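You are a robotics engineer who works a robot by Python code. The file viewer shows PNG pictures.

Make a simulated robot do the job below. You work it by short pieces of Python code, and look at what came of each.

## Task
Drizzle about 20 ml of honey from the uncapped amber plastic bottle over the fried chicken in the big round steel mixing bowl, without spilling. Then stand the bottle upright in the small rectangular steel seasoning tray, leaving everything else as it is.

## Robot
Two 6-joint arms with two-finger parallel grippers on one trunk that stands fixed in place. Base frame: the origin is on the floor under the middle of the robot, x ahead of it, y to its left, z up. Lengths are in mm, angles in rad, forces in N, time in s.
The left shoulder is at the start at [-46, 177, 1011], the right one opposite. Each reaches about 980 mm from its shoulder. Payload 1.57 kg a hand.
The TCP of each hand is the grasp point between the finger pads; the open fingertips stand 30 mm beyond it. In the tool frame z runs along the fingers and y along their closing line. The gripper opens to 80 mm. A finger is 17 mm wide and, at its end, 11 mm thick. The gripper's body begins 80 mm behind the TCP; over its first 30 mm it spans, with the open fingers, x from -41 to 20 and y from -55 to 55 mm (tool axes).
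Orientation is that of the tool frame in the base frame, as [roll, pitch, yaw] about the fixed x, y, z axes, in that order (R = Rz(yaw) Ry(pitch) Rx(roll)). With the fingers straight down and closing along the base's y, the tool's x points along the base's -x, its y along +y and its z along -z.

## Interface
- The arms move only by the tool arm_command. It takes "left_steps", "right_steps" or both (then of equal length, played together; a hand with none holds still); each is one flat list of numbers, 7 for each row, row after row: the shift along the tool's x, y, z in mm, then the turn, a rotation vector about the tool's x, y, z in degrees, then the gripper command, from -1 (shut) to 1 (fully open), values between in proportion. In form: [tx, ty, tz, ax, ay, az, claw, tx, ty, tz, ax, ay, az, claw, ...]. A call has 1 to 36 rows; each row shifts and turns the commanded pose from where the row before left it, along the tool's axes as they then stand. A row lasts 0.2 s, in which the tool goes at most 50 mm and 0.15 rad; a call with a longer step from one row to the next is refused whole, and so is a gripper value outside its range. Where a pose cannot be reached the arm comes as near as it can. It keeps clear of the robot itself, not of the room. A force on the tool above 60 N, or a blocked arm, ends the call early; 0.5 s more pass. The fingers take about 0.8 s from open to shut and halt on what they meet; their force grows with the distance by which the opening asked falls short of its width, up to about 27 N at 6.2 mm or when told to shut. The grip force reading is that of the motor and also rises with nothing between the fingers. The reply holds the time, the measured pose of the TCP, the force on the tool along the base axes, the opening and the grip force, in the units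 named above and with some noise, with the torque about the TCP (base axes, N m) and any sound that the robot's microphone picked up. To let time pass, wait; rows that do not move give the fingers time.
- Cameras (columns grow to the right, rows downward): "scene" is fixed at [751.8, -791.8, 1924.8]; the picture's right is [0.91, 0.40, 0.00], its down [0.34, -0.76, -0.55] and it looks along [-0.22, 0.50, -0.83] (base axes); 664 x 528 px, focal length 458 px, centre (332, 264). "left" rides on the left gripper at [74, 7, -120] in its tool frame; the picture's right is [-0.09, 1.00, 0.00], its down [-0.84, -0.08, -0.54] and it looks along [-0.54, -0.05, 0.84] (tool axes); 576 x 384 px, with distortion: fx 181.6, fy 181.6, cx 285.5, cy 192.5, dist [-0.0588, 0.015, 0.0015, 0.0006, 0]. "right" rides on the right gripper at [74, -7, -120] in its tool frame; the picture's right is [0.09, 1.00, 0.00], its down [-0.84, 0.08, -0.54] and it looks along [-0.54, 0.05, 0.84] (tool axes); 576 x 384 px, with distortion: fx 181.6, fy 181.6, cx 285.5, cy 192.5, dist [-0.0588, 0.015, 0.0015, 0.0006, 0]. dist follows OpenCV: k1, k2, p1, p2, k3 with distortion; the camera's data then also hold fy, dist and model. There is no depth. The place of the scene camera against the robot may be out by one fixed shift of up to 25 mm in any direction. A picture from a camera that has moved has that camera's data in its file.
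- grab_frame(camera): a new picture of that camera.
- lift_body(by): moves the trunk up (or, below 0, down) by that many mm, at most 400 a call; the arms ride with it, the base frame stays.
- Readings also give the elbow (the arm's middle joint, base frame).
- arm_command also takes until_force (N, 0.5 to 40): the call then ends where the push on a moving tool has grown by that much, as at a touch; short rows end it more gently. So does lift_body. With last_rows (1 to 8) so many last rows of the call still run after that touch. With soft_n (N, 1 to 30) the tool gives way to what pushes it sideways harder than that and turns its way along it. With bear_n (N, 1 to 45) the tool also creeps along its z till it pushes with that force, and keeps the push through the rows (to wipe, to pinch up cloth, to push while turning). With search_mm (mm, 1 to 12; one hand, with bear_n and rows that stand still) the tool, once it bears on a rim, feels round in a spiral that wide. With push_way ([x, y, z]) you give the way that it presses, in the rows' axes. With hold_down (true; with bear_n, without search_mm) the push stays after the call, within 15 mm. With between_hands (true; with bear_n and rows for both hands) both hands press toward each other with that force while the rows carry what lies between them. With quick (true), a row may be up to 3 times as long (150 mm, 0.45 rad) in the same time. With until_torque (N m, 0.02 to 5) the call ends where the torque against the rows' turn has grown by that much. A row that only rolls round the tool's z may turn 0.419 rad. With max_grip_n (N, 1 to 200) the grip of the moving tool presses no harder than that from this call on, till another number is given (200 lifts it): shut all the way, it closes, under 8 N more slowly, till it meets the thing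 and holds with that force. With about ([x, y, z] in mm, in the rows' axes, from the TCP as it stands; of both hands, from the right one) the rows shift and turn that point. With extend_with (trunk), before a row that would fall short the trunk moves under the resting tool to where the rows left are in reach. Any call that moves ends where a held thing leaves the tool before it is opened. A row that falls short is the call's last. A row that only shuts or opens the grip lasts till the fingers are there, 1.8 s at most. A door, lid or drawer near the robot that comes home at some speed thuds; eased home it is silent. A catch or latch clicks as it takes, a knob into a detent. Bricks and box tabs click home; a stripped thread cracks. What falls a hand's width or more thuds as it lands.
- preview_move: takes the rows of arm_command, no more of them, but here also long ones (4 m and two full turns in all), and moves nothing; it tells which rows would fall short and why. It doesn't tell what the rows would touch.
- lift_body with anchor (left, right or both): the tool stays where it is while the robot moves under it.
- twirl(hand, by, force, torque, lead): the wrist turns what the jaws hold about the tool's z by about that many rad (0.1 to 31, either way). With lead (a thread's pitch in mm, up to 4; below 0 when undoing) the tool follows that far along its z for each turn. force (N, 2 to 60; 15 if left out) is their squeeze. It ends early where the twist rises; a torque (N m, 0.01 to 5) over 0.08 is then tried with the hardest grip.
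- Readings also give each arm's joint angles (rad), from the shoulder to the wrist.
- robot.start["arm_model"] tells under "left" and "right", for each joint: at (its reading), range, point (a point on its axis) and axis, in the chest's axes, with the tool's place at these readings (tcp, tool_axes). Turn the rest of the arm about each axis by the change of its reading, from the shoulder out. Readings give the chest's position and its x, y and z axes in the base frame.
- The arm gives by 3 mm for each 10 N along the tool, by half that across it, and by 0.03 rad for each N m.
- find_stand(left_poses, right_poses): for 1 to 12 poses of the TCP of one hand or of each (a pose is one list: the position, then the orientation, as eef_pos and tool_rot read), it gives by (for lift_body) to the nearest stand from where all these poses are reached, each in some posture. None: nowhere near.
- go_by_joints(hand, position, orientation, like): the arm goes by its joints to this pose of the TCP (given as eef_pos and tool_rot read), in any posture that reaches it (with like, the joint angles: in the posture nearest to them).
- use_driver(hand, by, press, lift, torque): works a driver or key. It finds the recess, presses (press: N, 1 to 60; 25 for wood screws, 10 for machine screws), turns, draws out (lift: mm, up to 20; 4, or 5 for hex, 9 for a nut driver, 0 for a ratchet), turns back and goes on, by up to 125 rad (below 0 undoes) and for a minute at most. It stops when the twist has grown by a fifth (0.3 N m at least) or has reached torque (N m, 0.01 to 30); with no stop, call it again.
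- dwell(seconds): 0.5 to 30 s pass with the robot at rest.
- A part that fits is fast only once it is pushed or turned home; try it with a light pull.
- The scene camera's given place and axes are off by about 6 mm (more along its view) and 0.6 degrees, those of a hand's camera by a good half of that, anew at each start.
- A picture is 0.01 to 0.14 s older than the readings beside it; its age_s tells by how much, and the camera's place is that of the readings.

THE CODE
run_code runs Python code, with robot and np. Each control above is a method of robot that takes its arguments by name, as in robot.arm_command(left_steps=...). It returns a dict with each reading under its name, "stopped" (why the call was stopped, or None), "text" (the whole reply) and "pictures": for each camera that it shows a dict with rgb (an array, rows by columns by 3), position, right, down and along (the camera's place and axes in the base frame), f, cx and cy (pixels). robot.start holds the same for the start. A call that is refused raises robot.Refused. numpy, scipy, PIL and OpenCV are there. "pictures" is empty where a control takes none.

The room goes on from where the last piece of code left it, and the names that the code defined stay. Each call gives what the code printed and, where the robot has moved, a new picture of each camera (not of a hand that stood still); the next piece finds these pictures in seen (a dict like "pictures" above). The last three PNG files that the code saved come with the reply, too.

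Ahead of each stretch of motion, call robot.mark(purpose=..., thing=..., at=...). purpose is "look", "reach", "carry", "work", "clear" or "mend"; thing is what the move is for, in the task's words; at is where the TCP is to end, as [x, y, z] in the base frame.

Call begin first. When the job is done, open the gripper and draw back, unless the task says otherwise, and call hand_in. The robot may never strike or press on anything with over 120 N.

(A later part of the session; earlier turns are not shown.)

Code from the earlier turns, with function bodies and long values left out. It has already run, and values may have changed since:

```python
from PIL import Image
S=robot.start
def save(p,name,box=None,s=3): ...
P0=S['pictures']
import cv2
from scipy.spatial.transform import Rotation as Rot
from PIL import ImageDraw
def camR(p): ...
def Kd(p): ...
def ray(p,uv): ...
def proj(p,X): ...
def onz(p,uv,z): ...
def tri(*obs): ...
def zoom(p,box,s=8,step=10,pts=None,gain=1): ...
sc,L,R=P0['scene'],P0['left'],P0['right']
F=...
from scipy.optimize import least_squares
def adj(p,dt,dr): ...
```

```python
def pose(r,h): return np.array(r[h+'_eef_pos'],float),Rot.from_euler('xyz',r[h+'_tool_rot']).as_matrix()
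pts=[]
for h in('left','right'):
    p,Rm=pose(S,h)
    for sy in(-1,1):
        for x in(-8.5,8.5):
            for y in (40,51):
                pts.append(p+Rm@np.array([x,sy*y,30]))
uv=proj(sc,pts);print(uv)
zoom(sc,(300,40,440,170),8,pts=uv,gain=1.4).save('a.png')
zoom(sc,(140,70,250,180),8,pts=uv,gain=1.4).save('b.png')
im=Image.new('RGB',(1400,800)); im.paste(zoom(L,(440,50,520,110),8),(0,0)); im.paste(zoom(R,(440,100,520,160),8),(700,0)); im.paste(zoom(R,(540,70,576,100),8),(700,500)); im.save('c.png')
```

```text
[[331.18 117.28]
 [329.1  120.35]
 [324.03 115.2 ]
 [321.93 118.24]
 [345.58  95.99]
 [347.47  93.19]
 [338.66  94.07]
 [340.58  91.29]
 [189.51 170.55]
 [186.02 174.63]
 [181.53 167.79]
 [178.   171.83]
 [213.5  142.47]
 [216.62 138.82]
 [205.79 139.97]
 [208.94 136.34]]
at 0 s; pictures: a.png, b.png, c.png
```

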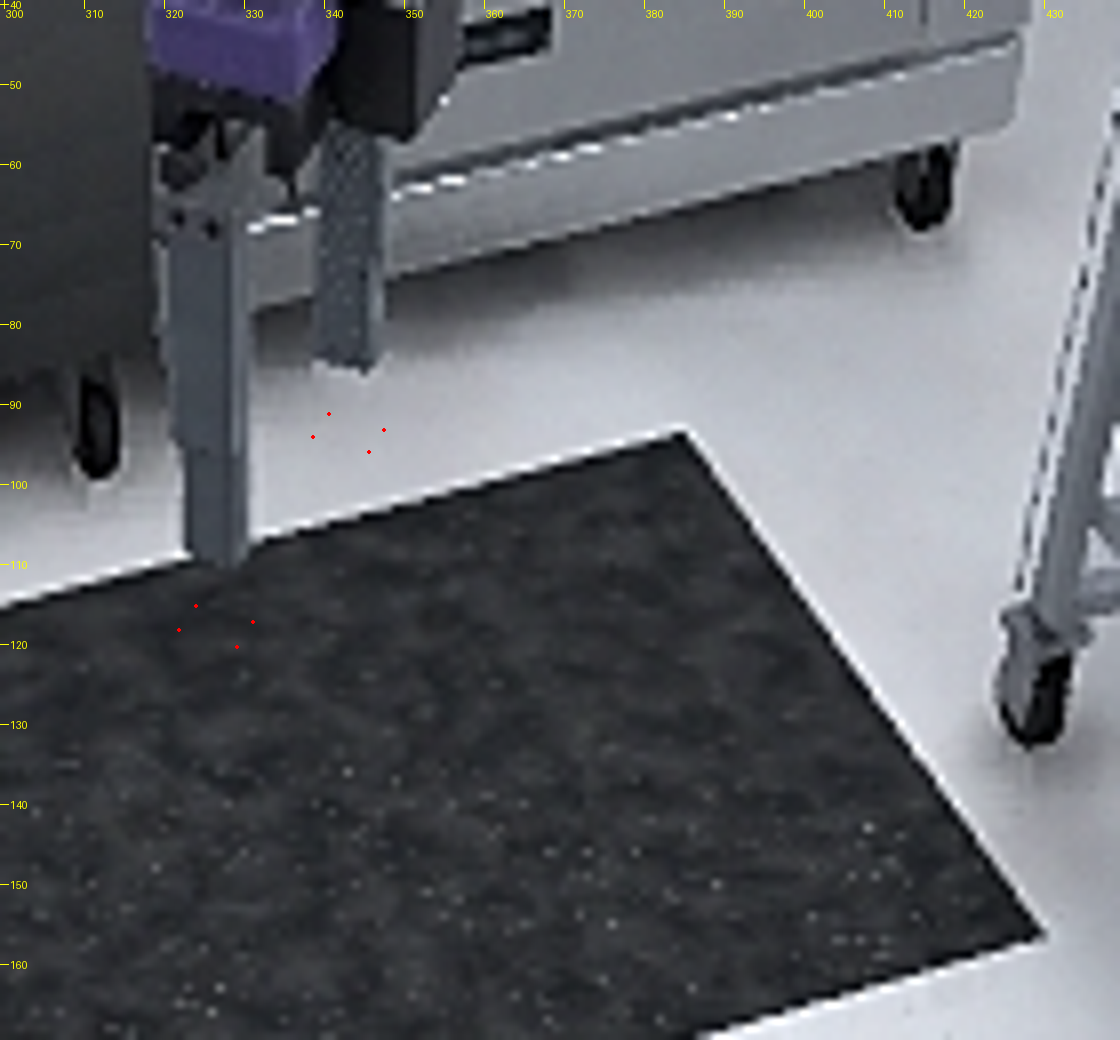

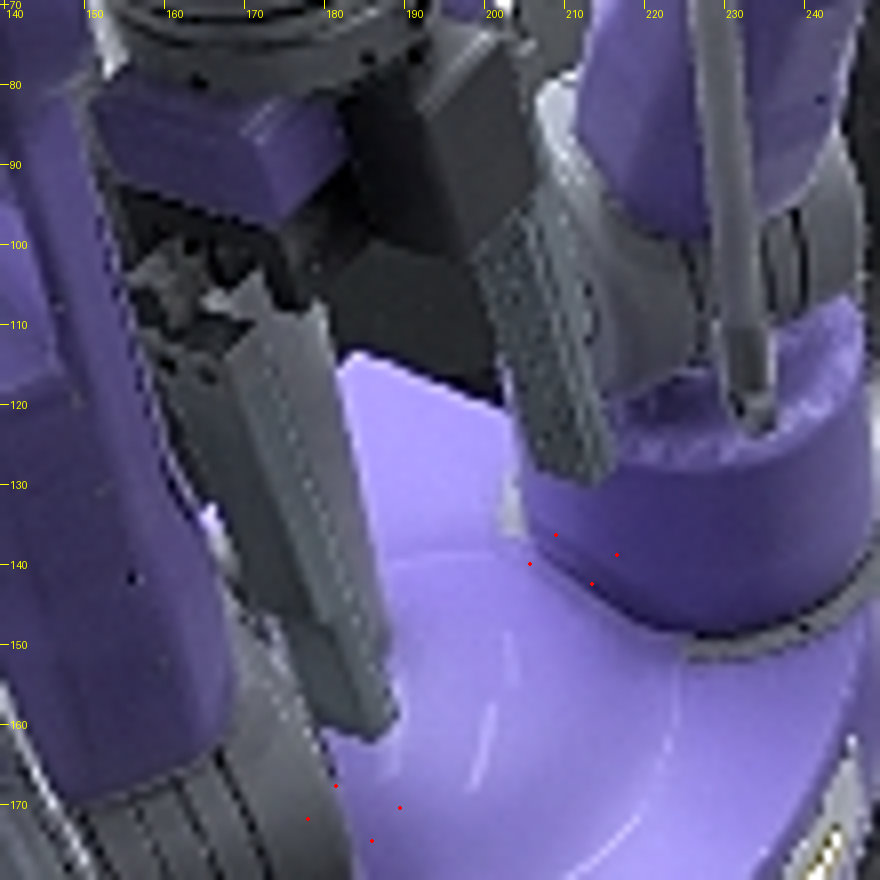

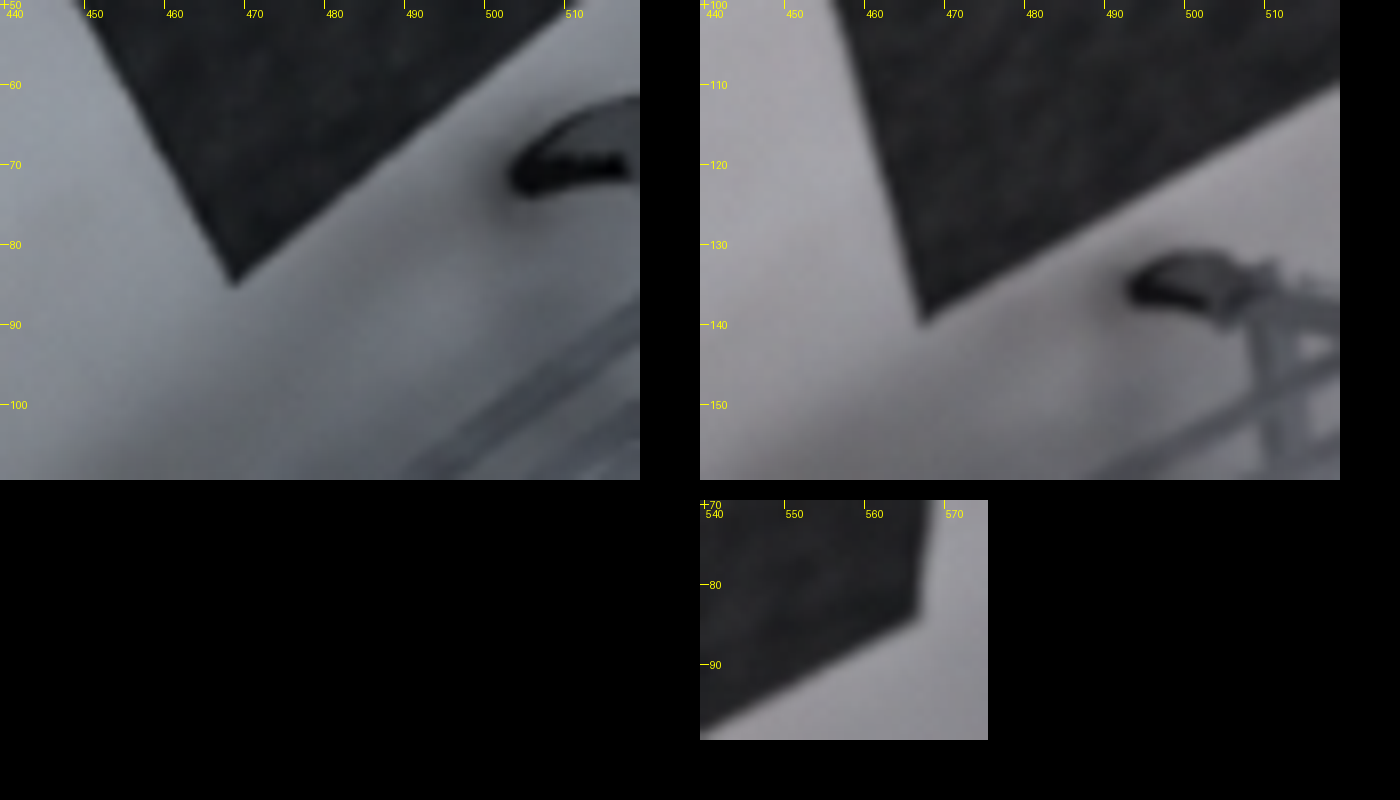

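```python
F2={'corner1':[(215,283.7),(126.8,47.5),(266.6,91)],
'cap':[(249.5,331.2),(124.5,120.5),(237,142.3)],
'corner2':[None,None,(323,162.3)],
'bcorner':[(320.8,238.5),(240.5,120.5),(333.5,161.5)],
'forkend':[(326.5,249.5),(216.3,145),(315,179.3)],
'crumb':[(363.5,308),(208.3,183.7),(283.7,202.3)],
'mat1':[(430.3,156.5),(468.7,85.7),(467.3,140.5)],
'mat2':[(385,93.3),None,(567,84.7)],
'mill':[(337,298.5),(77.5,265.5),None],
'can':[(359.7,352),(121,245),None],
'lidc':[(370.5,293.5),None,(293.5,206.5)],
'bc2':[None,(204.3,174),(285.3,194.5)],
'corner4':[None,(82.3,225.5),(142,218.3)],
}
F2.pop('corner2')
names=list(F2); cams=[sc,L,R]
X0=[tri(*[(c,u) for c,u in zip(cams,F2[k]) if u])[0] for k in names]
known=[]
for h,sy,uv in(('left',-1,(328.7,110.5)),('left',1,(345.2,86.2)),('right',-1,(186.2,162.5)),('right',1,(212.8,130.3))):
    p,Rm=pose(S,h); known.append((p+Rm@np.array([-8.5,-51 if sy<0 else 40,30]),uv))
def res(x):
    cs=[adj(c,x[6*i:6*i+3],x[6*i+3:6*i+6]) for i,c in enumerate(cams)]
    r=list(x[0:3]/14)+list(x[3:6]/0.008)+list(x[6:9]/2.5)+list(x[9:12]/0.005)+list(x[12:15]/2.5)+list(x[15:18]/0.005)
    X=x[18:].reshape(-1,3)
    for k,Xk in zip(names,X):
        for c,u in zip(cs,F2[k]):
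            if u: r+=list((proj(c,Xk)[0]-u)/0.6)
    for Xk,u in known: r+=list((proj(cs[0],Xk)[0]-u)/1.0)
    r.append((X[names.index('mat1')][2]-8)/6); r.append((X[names.index('mat2')][2]-8)/6)
    r.append((X[names.index('corner1')][2]-X[names.index('corner4')][2])/1)
    return np.array(r)
o=least_squares(res,np.r_[np.zeros(18),np.ravel(X0)],x_scale='jac')
print(o.cost); print(o.x[:18].reshape(3,6)*[1,1,1,57.3,57.3,57.3])
for k,Xk in zip(names,o.x[18:].reshape(-1,3)): print(k,Xk)
cal=o.x[:18].reshape(3,6)
sc2,L2,R2=[adj(c,cal[i,:3],cal[i,3:]) for i,c in enumerate(cams)]
print('mouth',tri((sc2,(231.3,256.5)),(L2,(61.5,102.5)),(R2,(252,145))))
print('tray',tri((sc2,(292.5,472.5)),(L2,(99.5,196)),(R2,(179,197))))
# bowl rim
rim_s=[(444.3,190),(450,175.5),(465,164),(485,161),(505,163.8),(525,173.5),(538,188),(542.5,203),(536,220.5),(520,231.5),(502,234.3),(480,229.5),(460,218.5),(448,204)]
rim_l=[(288.7,245),(292,235),(300,226.5),(310,221),(320,218.3),(331,217.5),(345,219),(360,254),(292,258)]
def rres(x):
    r=[]
    for c,us in((sc2,rim_s),(L2,rim_l)):
        for u in us: r.append(np.linalg.norm(onz(c,u,x[2])[:2]-x[:2])-x[3])
    return r
o=least_squares(rres,[700,150,1000,120]);print('bowl',o.x,np.round(o.fun,1))
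```

```text
4.813533380675413
[[  4.19 -13.25  -7.99  -0.25  -0.26  -0.03]
 [  0.27   1.74   0.33  -0.13  -0.12  -0.03]
 [  1.3   -2.15  -1.41   0.12   0.04   0.01]]
corner1 [ 235.49 -372.49  895.78]
cap [ 390.14 -459.08  910.93]
bcorner [ 429.12 -134.75  905.05]
forkend [ 474.47 -198.08  960.62]
crumb [ 615.83 -287.98  906.15]
mat1 [ 480.01 1265.71    7.46]
mat2 [  34.44 1706.14    8.45]
mill [ 609.53 -447.56 1215.65]
can [ 671.35 -480.41 1108.1 ]
lidc [ 619.27 -251.59  923.9 ]
bc2 [ 576.94 -286.48  910.17]
corner4 [ 766.51 -901.92  895.72]
mouth (array([ 332.69, -383.96, 1096.36]), [np.float64(1.4), np.float64(2.0), np.float64(2.2)])
tray (array([ 622.71, -696.7 ,  913.81]), [np.float64(0.9), np.float64(1.3), np.float64(0.7)])
bowl [ 816.62   88.11 1027.92  124.8 ] [-1.1 -2.7 -0.4 -1.   1.1  2.4  0.8 -0.3 -1.7 -0.1  0.4 -2.3 -2.  -1.8 -0.2  1.8  3.2  3.1  1.6 -0.5 -0.6 -1.2  1.4]
at 0 s; pictures: none, as the robot has not moved
```

```python
def ortho(p,z,x0=100,x1=1150,y0=-1000,y1=400,s=1):
    xs=np.arange(x1,x0,-1/s); ys=np.arange(y1,y0,-1/s)
    Y,X=np.meshgrid(ys,xs); P=np.c_[X.ravel(),Y.ravel(),np.full(X.size,z)]
    Xc=(P-p['position'])@camR(p).T; K,d=Kd(p)
    a=Xc[:,0]/Xc[:,2];b=Xc[:,1]/Xc[:,2];r2=a*a+b*b;f=1+d[0]*r2+d[1]*r2*r2
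    u=(a*f+2*d[2]*a*b+d[3]*(r2+2*a*a))*K[0,0]+K[0,2]; v=(b*f+d[2]*(r2+2*b*b)+2*d[3]*a*b)*K[1,1]+K[1,2]
    im=Image.fromarray(cv2.remap(p['rgb'],u.reshape(X.shape).astype('f4'),v.reshape(X.shape).astype('f4'),cv2.INTER_CUBIC))
    dr=ImageDraw.Draw(im); st=100 if s<2 else 20
    for x in range(-(-x0//st)*st,x1,st):
        dr.line([0,(x1-x)*s,im.width,(x1-x)*s],fill=(255,255,0)); dr.text((2,(x1-x)*s),'x%d'%x,fill='red')
    for y in range(-(-y0//st)*st,y1,st):
        dr.line([(y1-y)*s,0,(y1-y)*s,im.height],fill=(255,255,0)); dr.text(((y1-y)*s+2,2),'y%d'%y,fill='red')
    return im
ortho(sc2,900).save('a.png')
def circ(obs,x0):
    def rr(x):
        return [np.linalg.norm(onz(c,u,x[2])[:2]-x[:2])-x[3] for c,us in obs for u in us]
    o=least_squares(rr,x0); return o.x,np.round(o.fun,1)
print('tub',circ([(sc2,[(334.5,518),(338,490),(355,466),(391,456),(425,467),(444,493),(449.5,520)]),(L2,[(58,261),(63,256),(70,253.5),(62,269),(75,278),(90,284.5),(105,287),(117,284),(121.5,277),(117,269),(106,261)]),(R2,[(139,259),(142,253),(150,249),(141,266),(147,271)])],[750,-750,1150,100]))
# bottle silhouette lines
def sil(obs,x0):
    def rr(x):
        r=[]
        for c,us in obs:
            for u in us:
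                o,v=ray(c,u); n=np.array([v[1],-v[0]]);n/=np.linalg.norm(n)
                r.append(abs(n@(x[:2]-o[:2]))-x[2])
        return r
    o=least_squares(rr,x0); return o.x,np.round(o.fun,1)
print('bottle',sil([(sc2,[(225.5,280),(229.5,291),(233,301),(251.2,272),(254.5,285),(257,295)]),(L2,[(90,81.3),(110,80.8),(130,80.5),(100,116.7),(120,111.8),(140,107.3)]),(R2,[(249,126),(254,120),(271,130),(268,142)])],[333,-384,30]))
```

```text
tub (array([ 821.48, -711.75, 1079.41,   96.28]), array([-4.7, -0.9,  0.7, -1.4,  2.8,  0.3, -3.7,  1.3, -2.4, -0.2,  1.5, -0.1,  3.3,  0.1, -7.9, -1.8,  4.1,  7. , -0.2, -2.9, -1.6,  4.7,  1.9]))
bottle (array([ 333.14, -381.41,   30.34]), array([-0.1,  0.1,  0.7,  0.6,  0. , -0.6, -0.2,  0.2, -0.1,  0.7, -0.2, -0.5,  0.3, -1. , -0.3,  0.2]))
at 0 s; pictures: a.png
```

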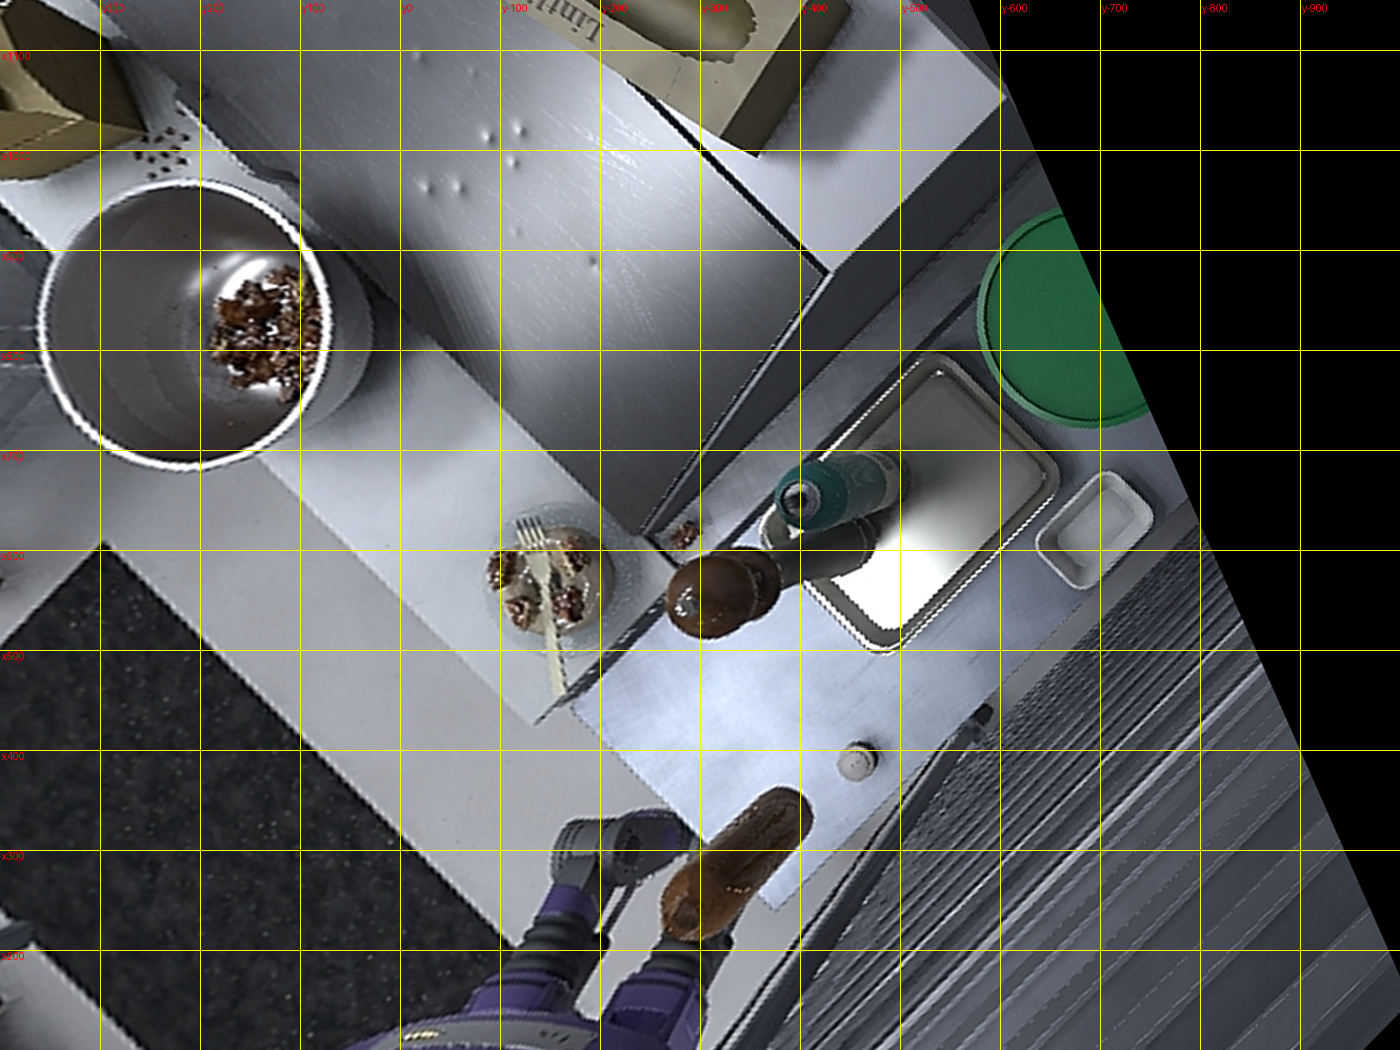

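```python
zoom(sc,(0,0,300,420),3,step=20,gain=1.6).save('a.png')
zoom(R,(0,0,300,330),4,step=20,gain=1.6).save('b.png')
zoom(L,(0,0,260,260),4,step=20,gain=1.8).save('c.png')
```

```text
at 0 s; pictures: a.png, b.png, c.png
```

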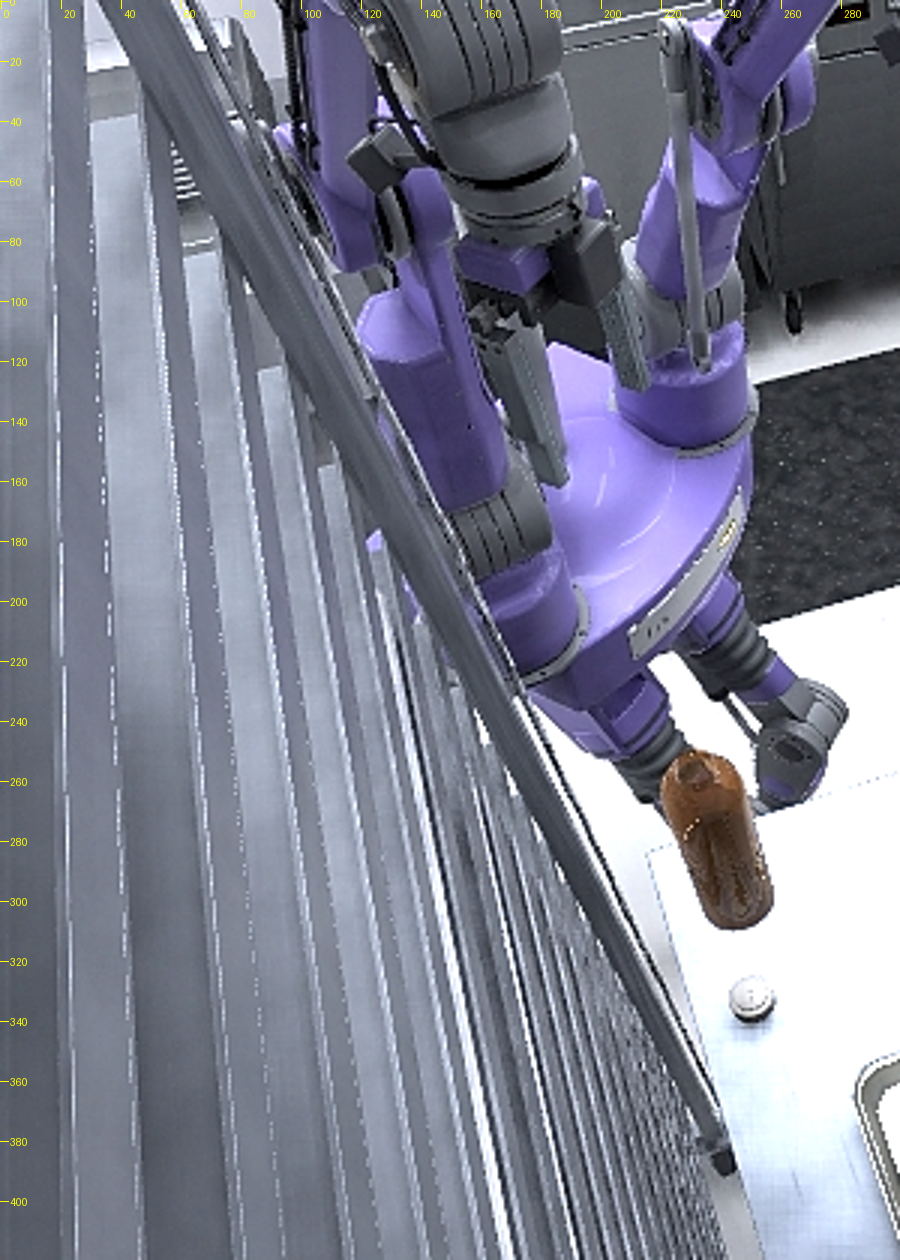

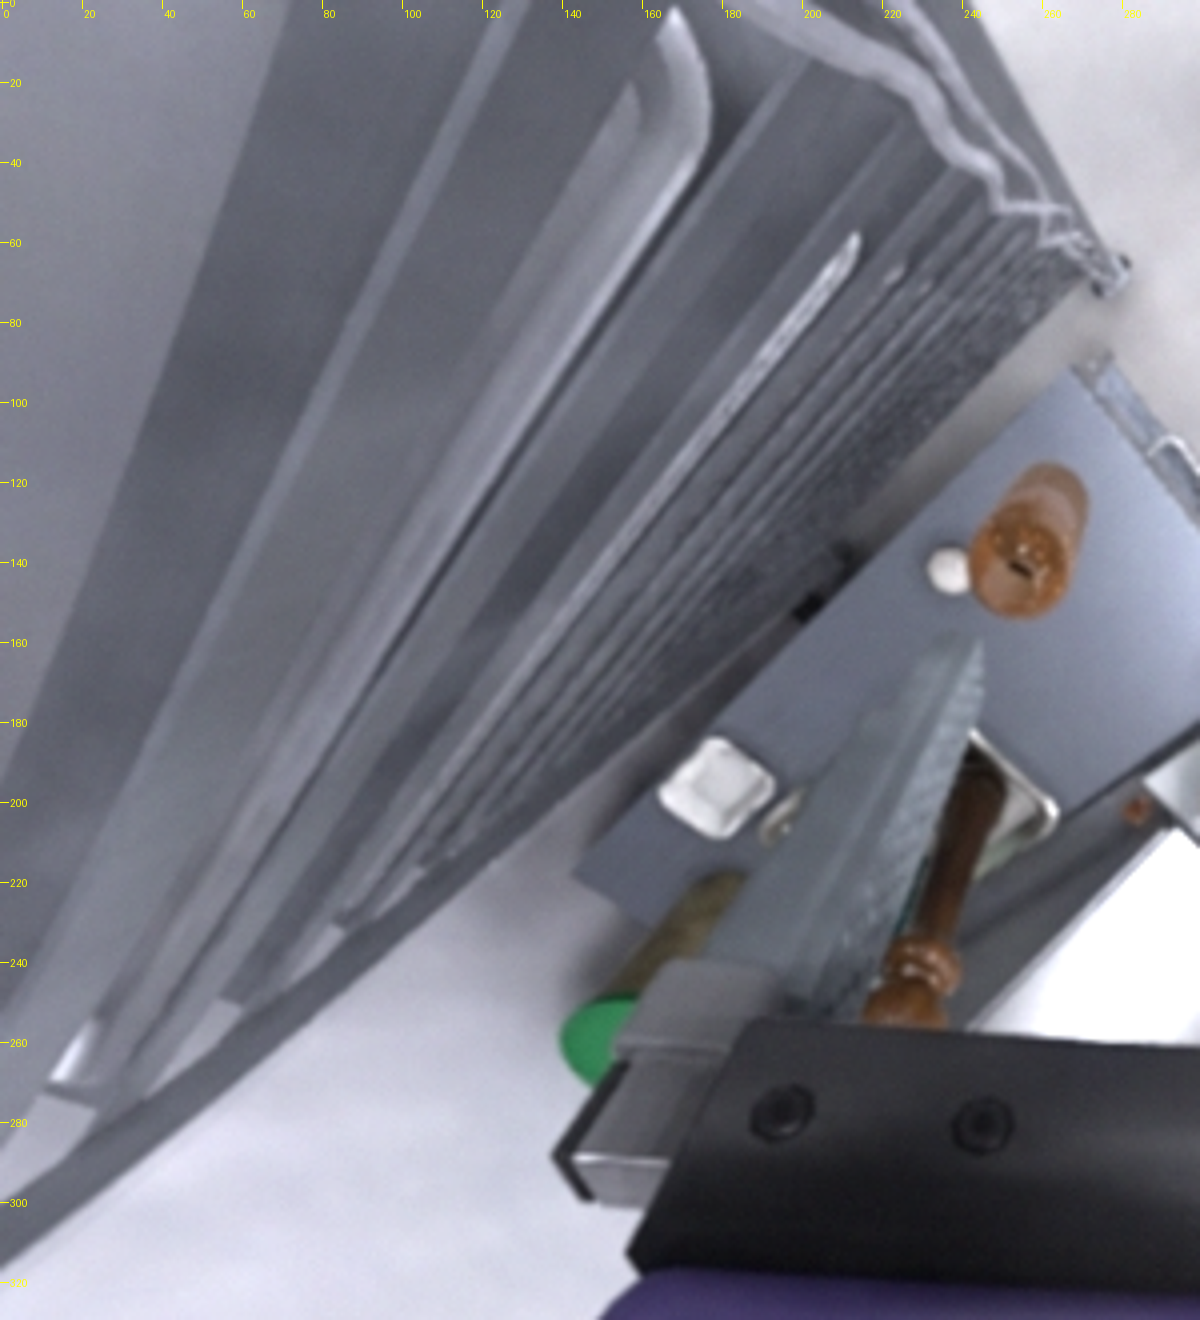

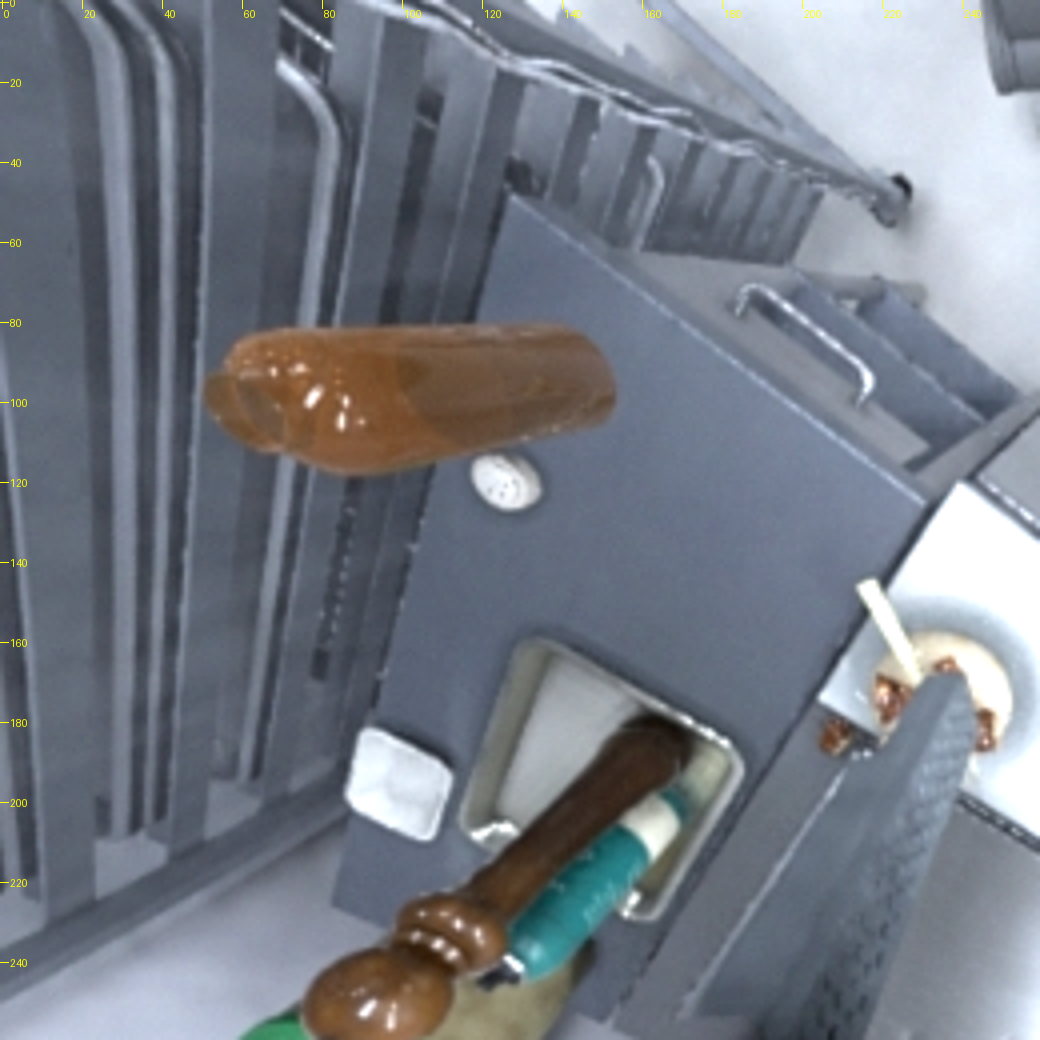

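```python
def az(p,uv):
    o,v=ray(p,uv); return np.degrees(np.arctan2(v[1],v[0]))
def inter(p,a,q,b):
    d1=np.array([np.cos(np.radians(a)),np.sin(np.radians(a))]);d2=np.array([np.cos(np.radians(b)),np.sin(np.radians(b))])
    t=np.linalg.solve(np.c_[d1,-d2],q['position'][:2]-p['position'][:2]); X=p['position'][:2]+t[0]*d1
    return X,(X[0]+X[1])/2**.5,(X[0]-X[1])/2**.5
print('front post scene right edge',[round(az(sc2,u),1) for u in[(57,0),(100,90),(150,190),(200,295),(238,370)]])
print('front post scene left edge',[round(az(sc2,u),1) for u in[(34,0),(100,130),(150,220),(200,312)]])
print('front post L',[round(az(L2,u),1) for u in[(125,12),(160,26),(200,42),(222,51)]])
print('front post R',[round(az(R2,u),1) for u in[(200,8),(230,25),(250,50),(276,69)]])
print('rear post L',[round(az(L2,u),1) for u in[(0,250),(40,228),(84,204)]],[round(az(L2,u),1) for u in[(0,234),(40,215),(84,190)]])
print('rear post R',[round(az(R2,u),1) for u in[(0,316),(50,276),(100,235),(150,195),(205,152)]],[round(az(R2,u),1) for u in[(0,299),(50,264),(100,225)]])
print(tri((sc2,(241,387)),(L2,(224,48)),(R2,(279,68))))
```

```text
front post scene right edge [np.float64(144.0), np.float64(144.1), np.float64(144.0), np.float64(144.1), np.float64(143.7)]
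front post scene left edge [np.float64(146.1), np.float64(146.4), np.float64(146.1), np.float64(145.8)]
front post L [np.float64(-115.6), np.float64(-115.8), np.float64(-116.0), np.float64(-116.0)]
front post R [np.float64(-121.0), np.float64(-125.3), np.float64(-120.2), np.float64(-126.3)]
rear post L [np.float64(-69.0), np.float64(-68.9), np.float64(-68.4)] [np.float64(-71.2), np.float64(-71.0), np.float64(-71.1)]
rear post R [np.float64(-50.0), np.float64(-50.1), np.float64(-49.9), np.float64(-48.9), np.float64(-46.6)] [np.float64(-52.0), np.float64(-51.8), np.float64(-51.7)]
(array([ 138.27, -378.08,  -25.45]), [np.float64(6.7), np.float64(10.0), np.float64(8.5)])
at 0 s; pictures: none, as the robot has not moved
```

```python
print('front',inter(sc2,144.05,L2,-115.8),inter(sc2,146.1,L2,-115.8),inter(sc2,144.05,R2,-123))
print('rear',inter(L2,-69,R2,-50),inter(L2,-71.1,R2,-51.8))
def sd(X): return np.array([(X[0]+X[1])/2**.5,(X[0]-X[1])/2**.5])
# tray: rounded rectangle fit of outer rim in three views
def rrect(q,c,th,a,b,r):
    d=q[:2]-c; u=abs(d@[np.cos(th),np.sin(th)])-(a-r); v=abs(d@[-np.sin(th),np.cos(th)])-(b-r)
    return np.hypot(max(u,0),max(v,0))+min(max(u,v),0)-r
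ts=[(268.5,457),(272.5,449.2),(283,444.7),(296,440.3),(302.5,444),(308,459),(314,476),(316.5,487),(312,494.5),(300,500.5),(288,504.8),(281,500),(276,484),(271,468)]
tl=[(91.5,181),(100,184),(108,188.5),(112.5,193.5),(110.5,202),(106,209.7),(97,206.5),(90,202.5),(85.5,198.5),(87.5,190)]
tr=[(178,183.5),(186,188.3),(193.3,195.5),(187,203),(179.5,209.3),(171,204.5),(164,197),(170.5,190)]
def tres(x): return [rrect(onz(c,u,x[2]),x[:2],x[3],x[4],x[5],x[6]) for c,us in((sc2,ts),(L2,tl),(R2,tr)) for u in us]
o=least_squares(tres,[623,-697,920,-.78,60,40,15]);print('tray',o.x,np.degrees(o.x[3]),np.round(o.fun,1)); TR=o.x
for u in[(278.3,458.5),(294.5,451),(298,454),(307.5,487),(304,490.5),(291,495.5),(287.5,492)]:
    q=onz(sc2,u,898); d=q[:2]-TR[:2]; th=TR[3]; print(q,d@[np.cos(th),np.sin(th)],d@[-np.sin(th),np.cos(th)])
B=np.array([333.1,-381.4])
def ring(c,r,z,n=60): a=np.linspace(0,2*np.pi,n);return np.c_[c[0]+r*np.cos(a),c[1]+r*np.sin(a),np.full(n,z)]
prof=[(29,897),(30.3,1000),(30.3,1060),(14,1096)]
pp=np.vstack([ring(B,r,z) for r,z in prof])
zoom(sc,(200,235,280,320),12,pts=proj(sc2,pp),gain=1.8).save('a.png')
zoom(L,(40,65,170,130),10,pts=proj(L2,pp),gain=1.8).save('b.png')
zoom(R,(230,105,290,165),14,pts=proj(R2,pp),gain=1.5).save('c.png')
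```

```text
front (array([ 160.59, -373.26]), np.float64(-150.38160318998635), np.float64(377.4853118624385)) (array([ 149.02, -397.18]), np.float64(-175.47812031656755), np.float64(386.22484378249334)) (array([ 163.26, -375.2 ]), np.float64(-149.86236457774217), np.float64(380.74524079510525))
rear (array([ 686.94, -904.66]), np.float64(-153.9484230243852), np.float64(1125.427369998231)) (array([ 644.04, -888.78]), np.float64(-173.05897875921596), np.float64(1083.8639309930415))
tray [ 621.26 -695.58  916.33   -0.78   56.13   37.8    15.65] -44.6563570526915 [-2.2 -1.8 -1.4 -1.9  0.1  0.8  1.1 -0.4 -1.5 -0.3 -1.3 -1.8 -1.4 -1.   1.   2.6  0.7 -1.1  0.3  0.2  2.7 -1.1  2.1  1.   1.8  0.8 -0.7 -0.3  1.1
 -0.   1.1  0.9]
[ 582.48 -682.84  898.  ] -36.54252481268738 -18.19320166446755
[ 606.76 -656.01  898.  ] -38.11851639591787 17.957835965938084
[ 616.09 -658.36  898.  ] -29.835032406658755 22.84500059121052
[ 661.2 -706.8  898. ] 36.29988409187355 20.088274231080618
[ 657.51 -715.4   898.  ] 39.71748439580412 11.380359555333706
[ 637.66 -734.03  898.  ] 38.69315359976092 -15.819931898773046
[ 628.41 -731.22  898.  ] 30.142160739361632 -20.32608820069899
at 0 s; pictures: a.png, b.png, c.png
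```

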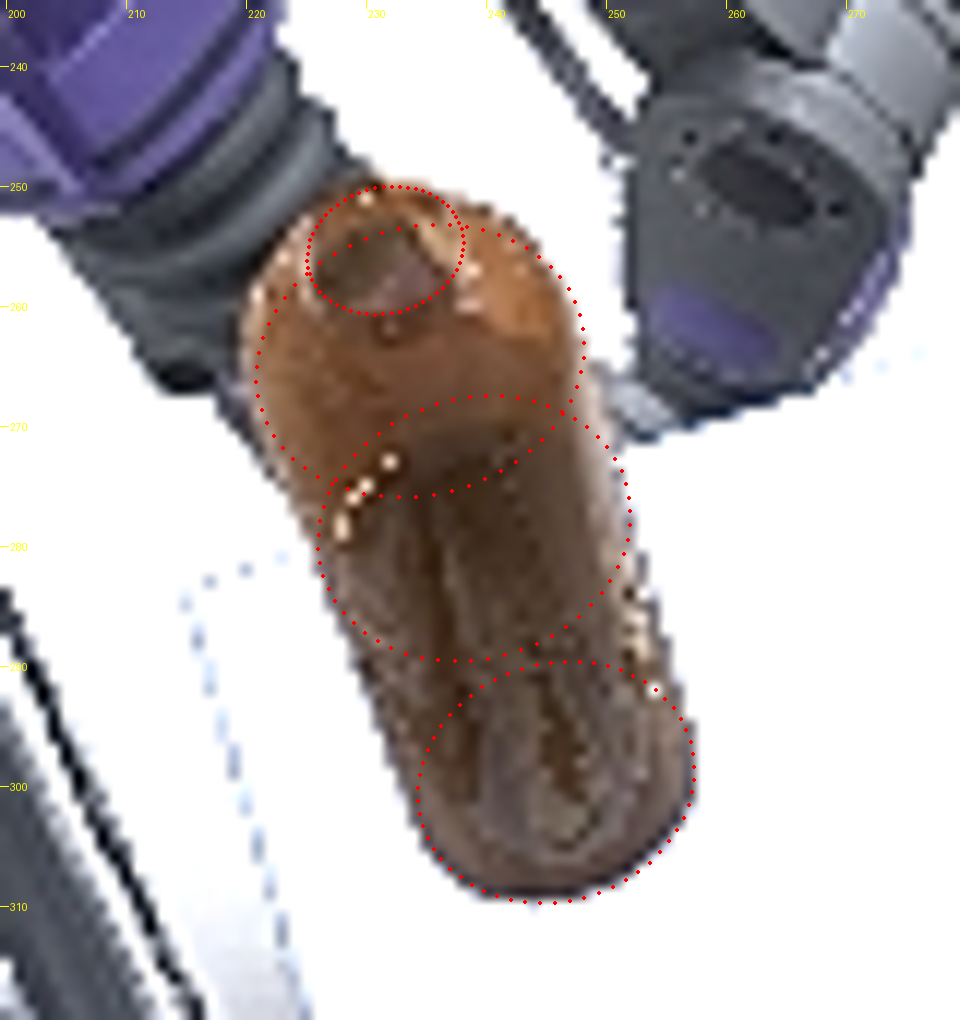

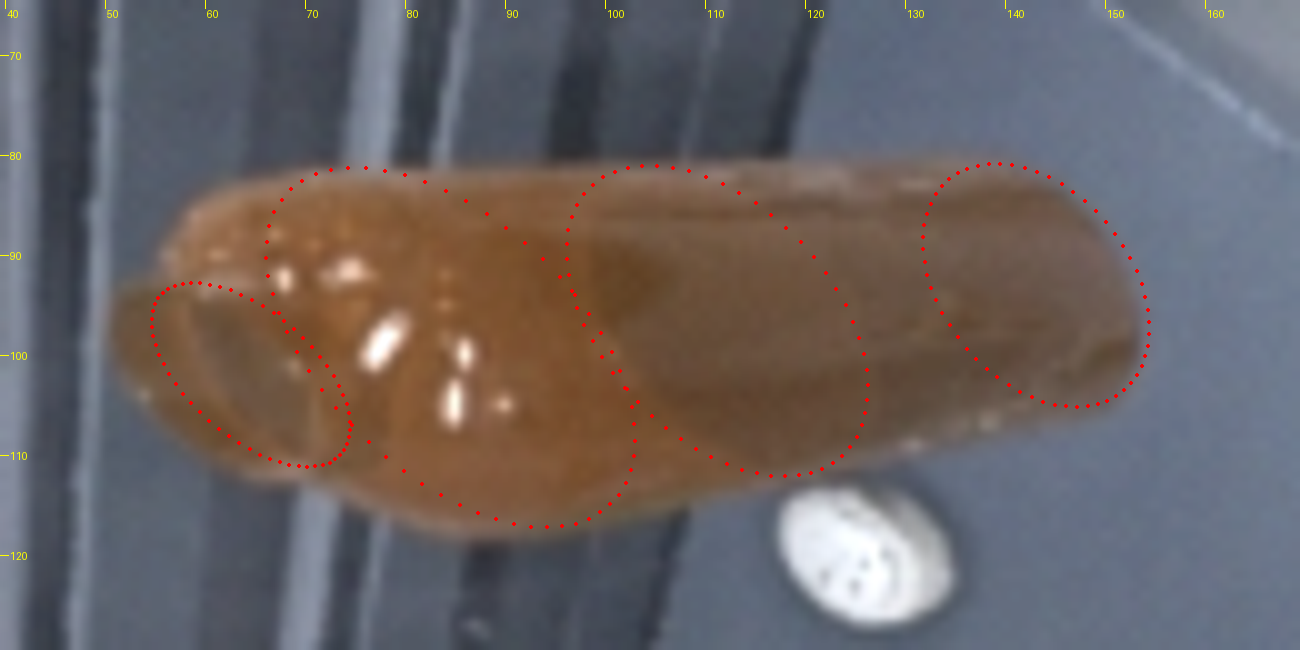

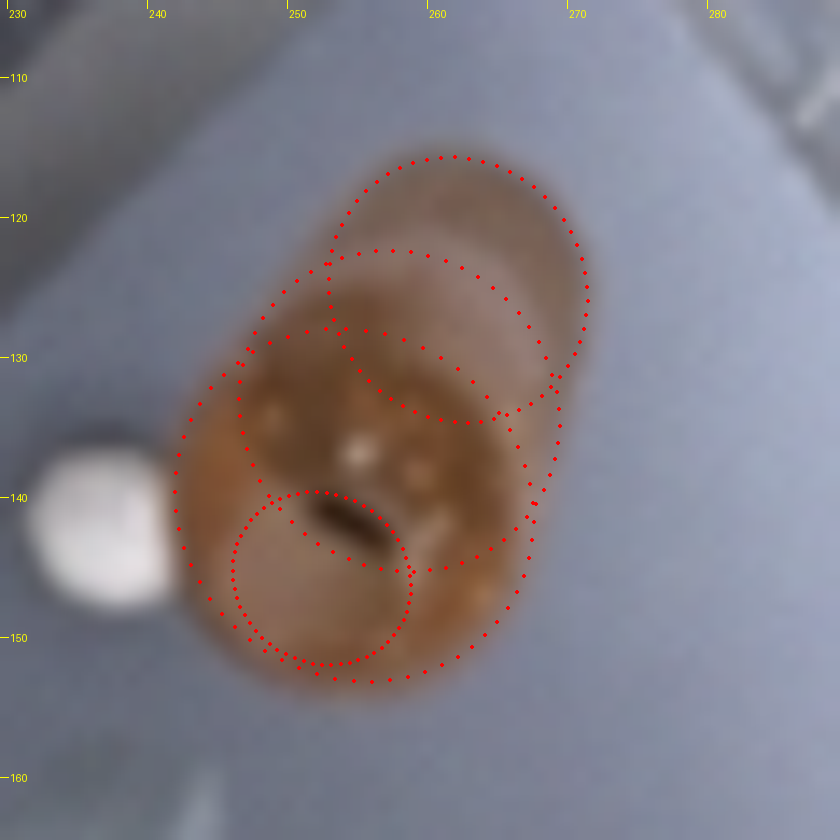

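```python
def avg(cam,n=8):
    fs=[robot.grab_frame(camera=cam) for i in range(n)]
    ps=[f['pictures'][cam] for f in fs]
    p=dict(ps[-1]); p['rgb']=np.mean([q['rgb'] for q in ps],0).round().astype(np.uint8); return p,fs[-1]
a,f=avg('scene'); print(f['text'])
sc2['rgb']=a['rgb']; SC0=a
zoom(sc2,(255,280,425,520),5,gain=1.2).save('a.png')
ortho(sc2,915,x0=470,x1=830,y0=-780,y1=-330,s=3).save('b.png')
```

```text
taken
at 0 s; pictures: a.png, b.png
```

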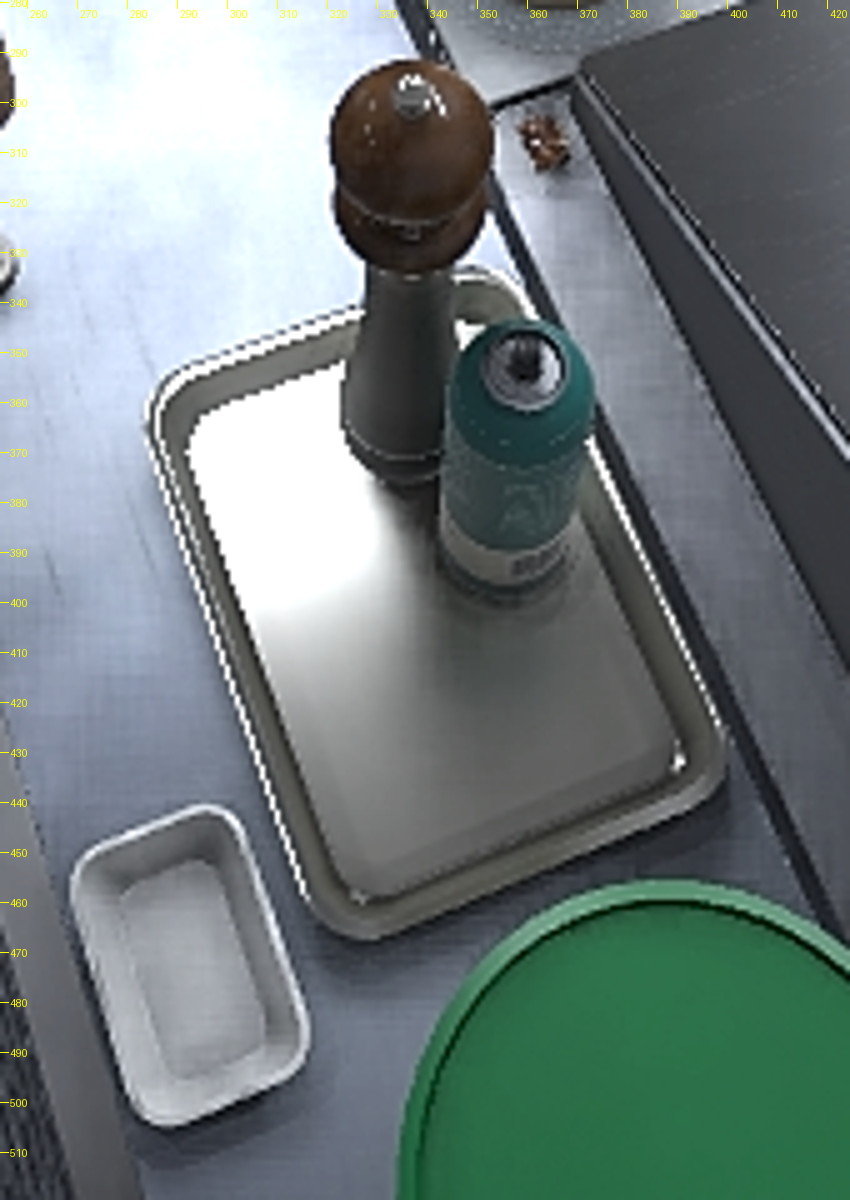

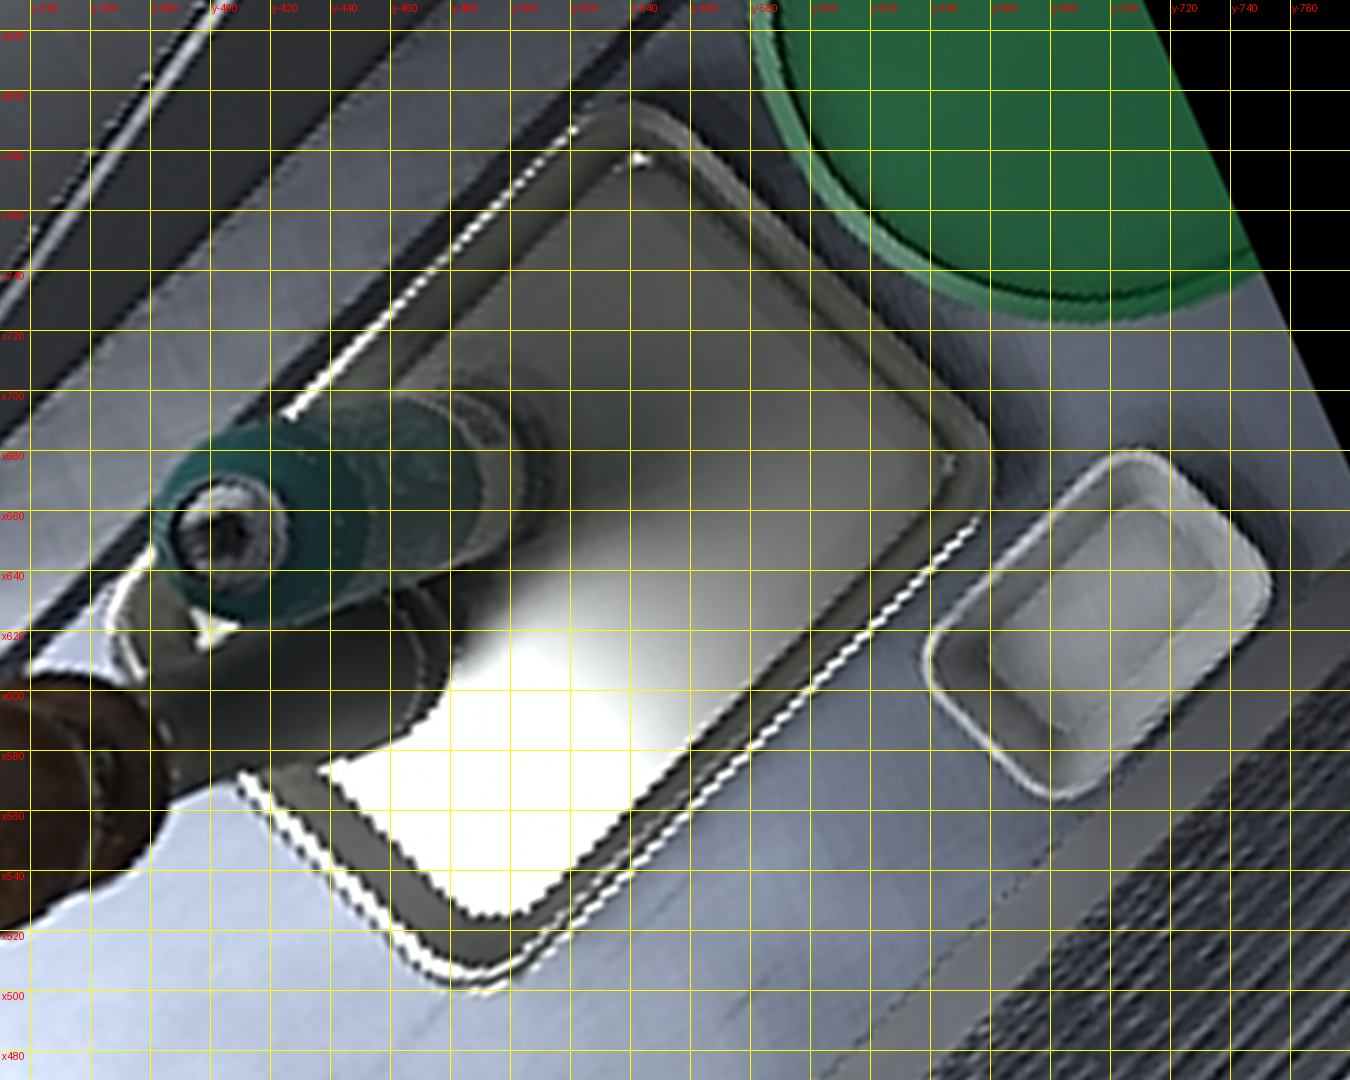

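```python
for s in (1,1,1,1,1,3,3,3,3):
    r=robot.dwell(seconds=s)
    print(s,r['time_s'],r['right_contact_force'],r['right_ft_torque'],r['left_contact_force'])
print(r['text']); print(r.keys())
```

```text
1 1.0 [-0.4, -1.1, -0.3] [0.03, 0.0, 0.03] [-0.2, 0.1, 0.5]
1 2.0 [-0.1, 0.5, -0.2] [-0.03, 0.01, -0.03] [-0.3, 0.1, -0.2]
1 3.0 [-0.1, -0.3, 0.6] [-0.01, -0.02, 0.02] [0.2, -0.2, -0.2]
1 4.0 [-0.6, 0.2, 0.6] [0.01, 0.03, 0.03] [-0.2, -1.0, 0.2]
1 5.0 [-0.5, -0.1, 0.2] [0.0, 0.01, -0.01] [0.0, -0.5, 0.4]
3 8.0 [-0.1, 0.3, 0.8] [0.01, 0.0, -0.01] [0.4, 0.3, 0.2]
3 11.0 [0.2, 0.1, -0.7] [-0.01, 0.02, 0.04] [-0.5, -0.3, -0.8]
3 14.0 [0.1, 0.4, 0.7] [0.0, -0.01, -0.01] [0.4, -0.8, -0.6]
3 17.0 [-0.1, 0.1, -1.1] [-0.02, 0.0, 0.02] [0.0, 0.1, -0.1]
time_s: 17.0
left_eef_pos: [413.3, -9.8, 1303.6]
left_tool_rot: [-3.141, 0.0, 3.141]
left_contact_force: [0.0, 0.1, -0.1]
left_mean force: [-0.04, -0.18, 0.01]
left_ft_torque: [-0.02, 0.0, 0.0]
left_grip_width: 80.1
left_gripper_force: 0.0
left_joint angles: [-0.445, 0.443, 0.0, 0.632, -0.054, 1.457, 0.447]
left_elbow: [121.6, 116.6, 1303.0]
right_eef_pos: [271.1, -314.2, 1364.4]
right_tool_rot: [3.142, 0.001, 3.14]
right_contact_force: [-0.1, 0.1, -1.1]
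right_mean force: [0.18, 0.0, 0.02]
right_ft_torque: [-0.02, 0.0, 0.02]
right_grip_width: 80.3
right_gripper_force: 0.1
right_joint angles: [0.511, 0.019, 0.0, 0.572, 0.061, 1.461, -0.515]
right_elbow: [2.7, -180.7, 1350.4]
trunk travel left (down, up): [-291.0, 36.0]
chest position: [-76.3, 0.1, 1014.6]
chest axes: [[0.9922, 0.0, -0.125], [0.0, 1.0, 0.0], [0.125, 0.0, 0.9922]]
dict_keys(['stopped', 'text', 'time_s', 'left_eef_pos', 'left_tool_rot', 'left_contact_force', 'left_mean force', 'left_ft_torque', 'left_grip_width', 'left_gripper_force', 'left_joint angles', 'left_elbow', 'right_eef_pos', 'right_tool_rot', 'right_contact_force', 'right_mean force', 'right_ft_torque', 'right_grip_width', 'right_gripper_force', 'right_joint angles', 'right_elbow', 'trunk travel left (down, up)', 'chest position', 'chest axes', 'pictures'])
at 17 s; pictures: scene
```

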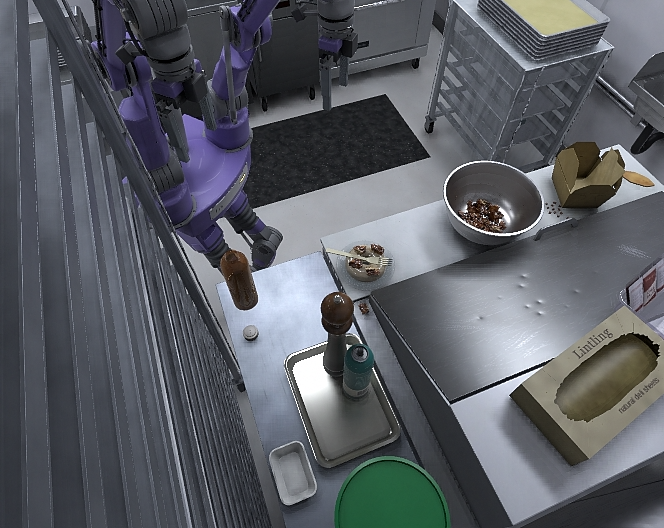

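```python
for s in (1,1,1,1,1,1,4,4,4,4):
    r=robot.dwell(seconds=s)
    print(s,r['time_s'],r['right_mean force'],r['left_mean force'])
```

```text
1 18.0 [-0.23, 0.07, 0.07] [-0.17, 0.02, -0.16]
1 19.0 [0.04, -0.12, 0.27] [-0.12, 0.2, 0.1]
1 20.0 [-0.03, 0.05, -0.04] [-0.1, 0.04, 0.07]
1 21.0 [-0.07, 0.1, -0.07] [0.3, -0.14, 0.13]
1 22.0 [-0.21, 0.04, 0.15] [-0.12, -0.03, 0.35]
1 23.0 [-0.06, 0.14, 0.17] [0.08, -0.08, -0.13]
4 27.0 [-0.07, -0.1, 0.0] [0.02, 0.05, -0.06]
4 31.0 [-0.08, 0.01, -0.06] [0.11, -0.02, -0.06]
4 35.0 [0.03, -0.05, 0.05] [-0.01, -0.07, 0.12]
4 39.0 [-0.07, 0.1, -0.12] [-0.03, -0.12, -0.06]
at 39 s; pictures: scene
```

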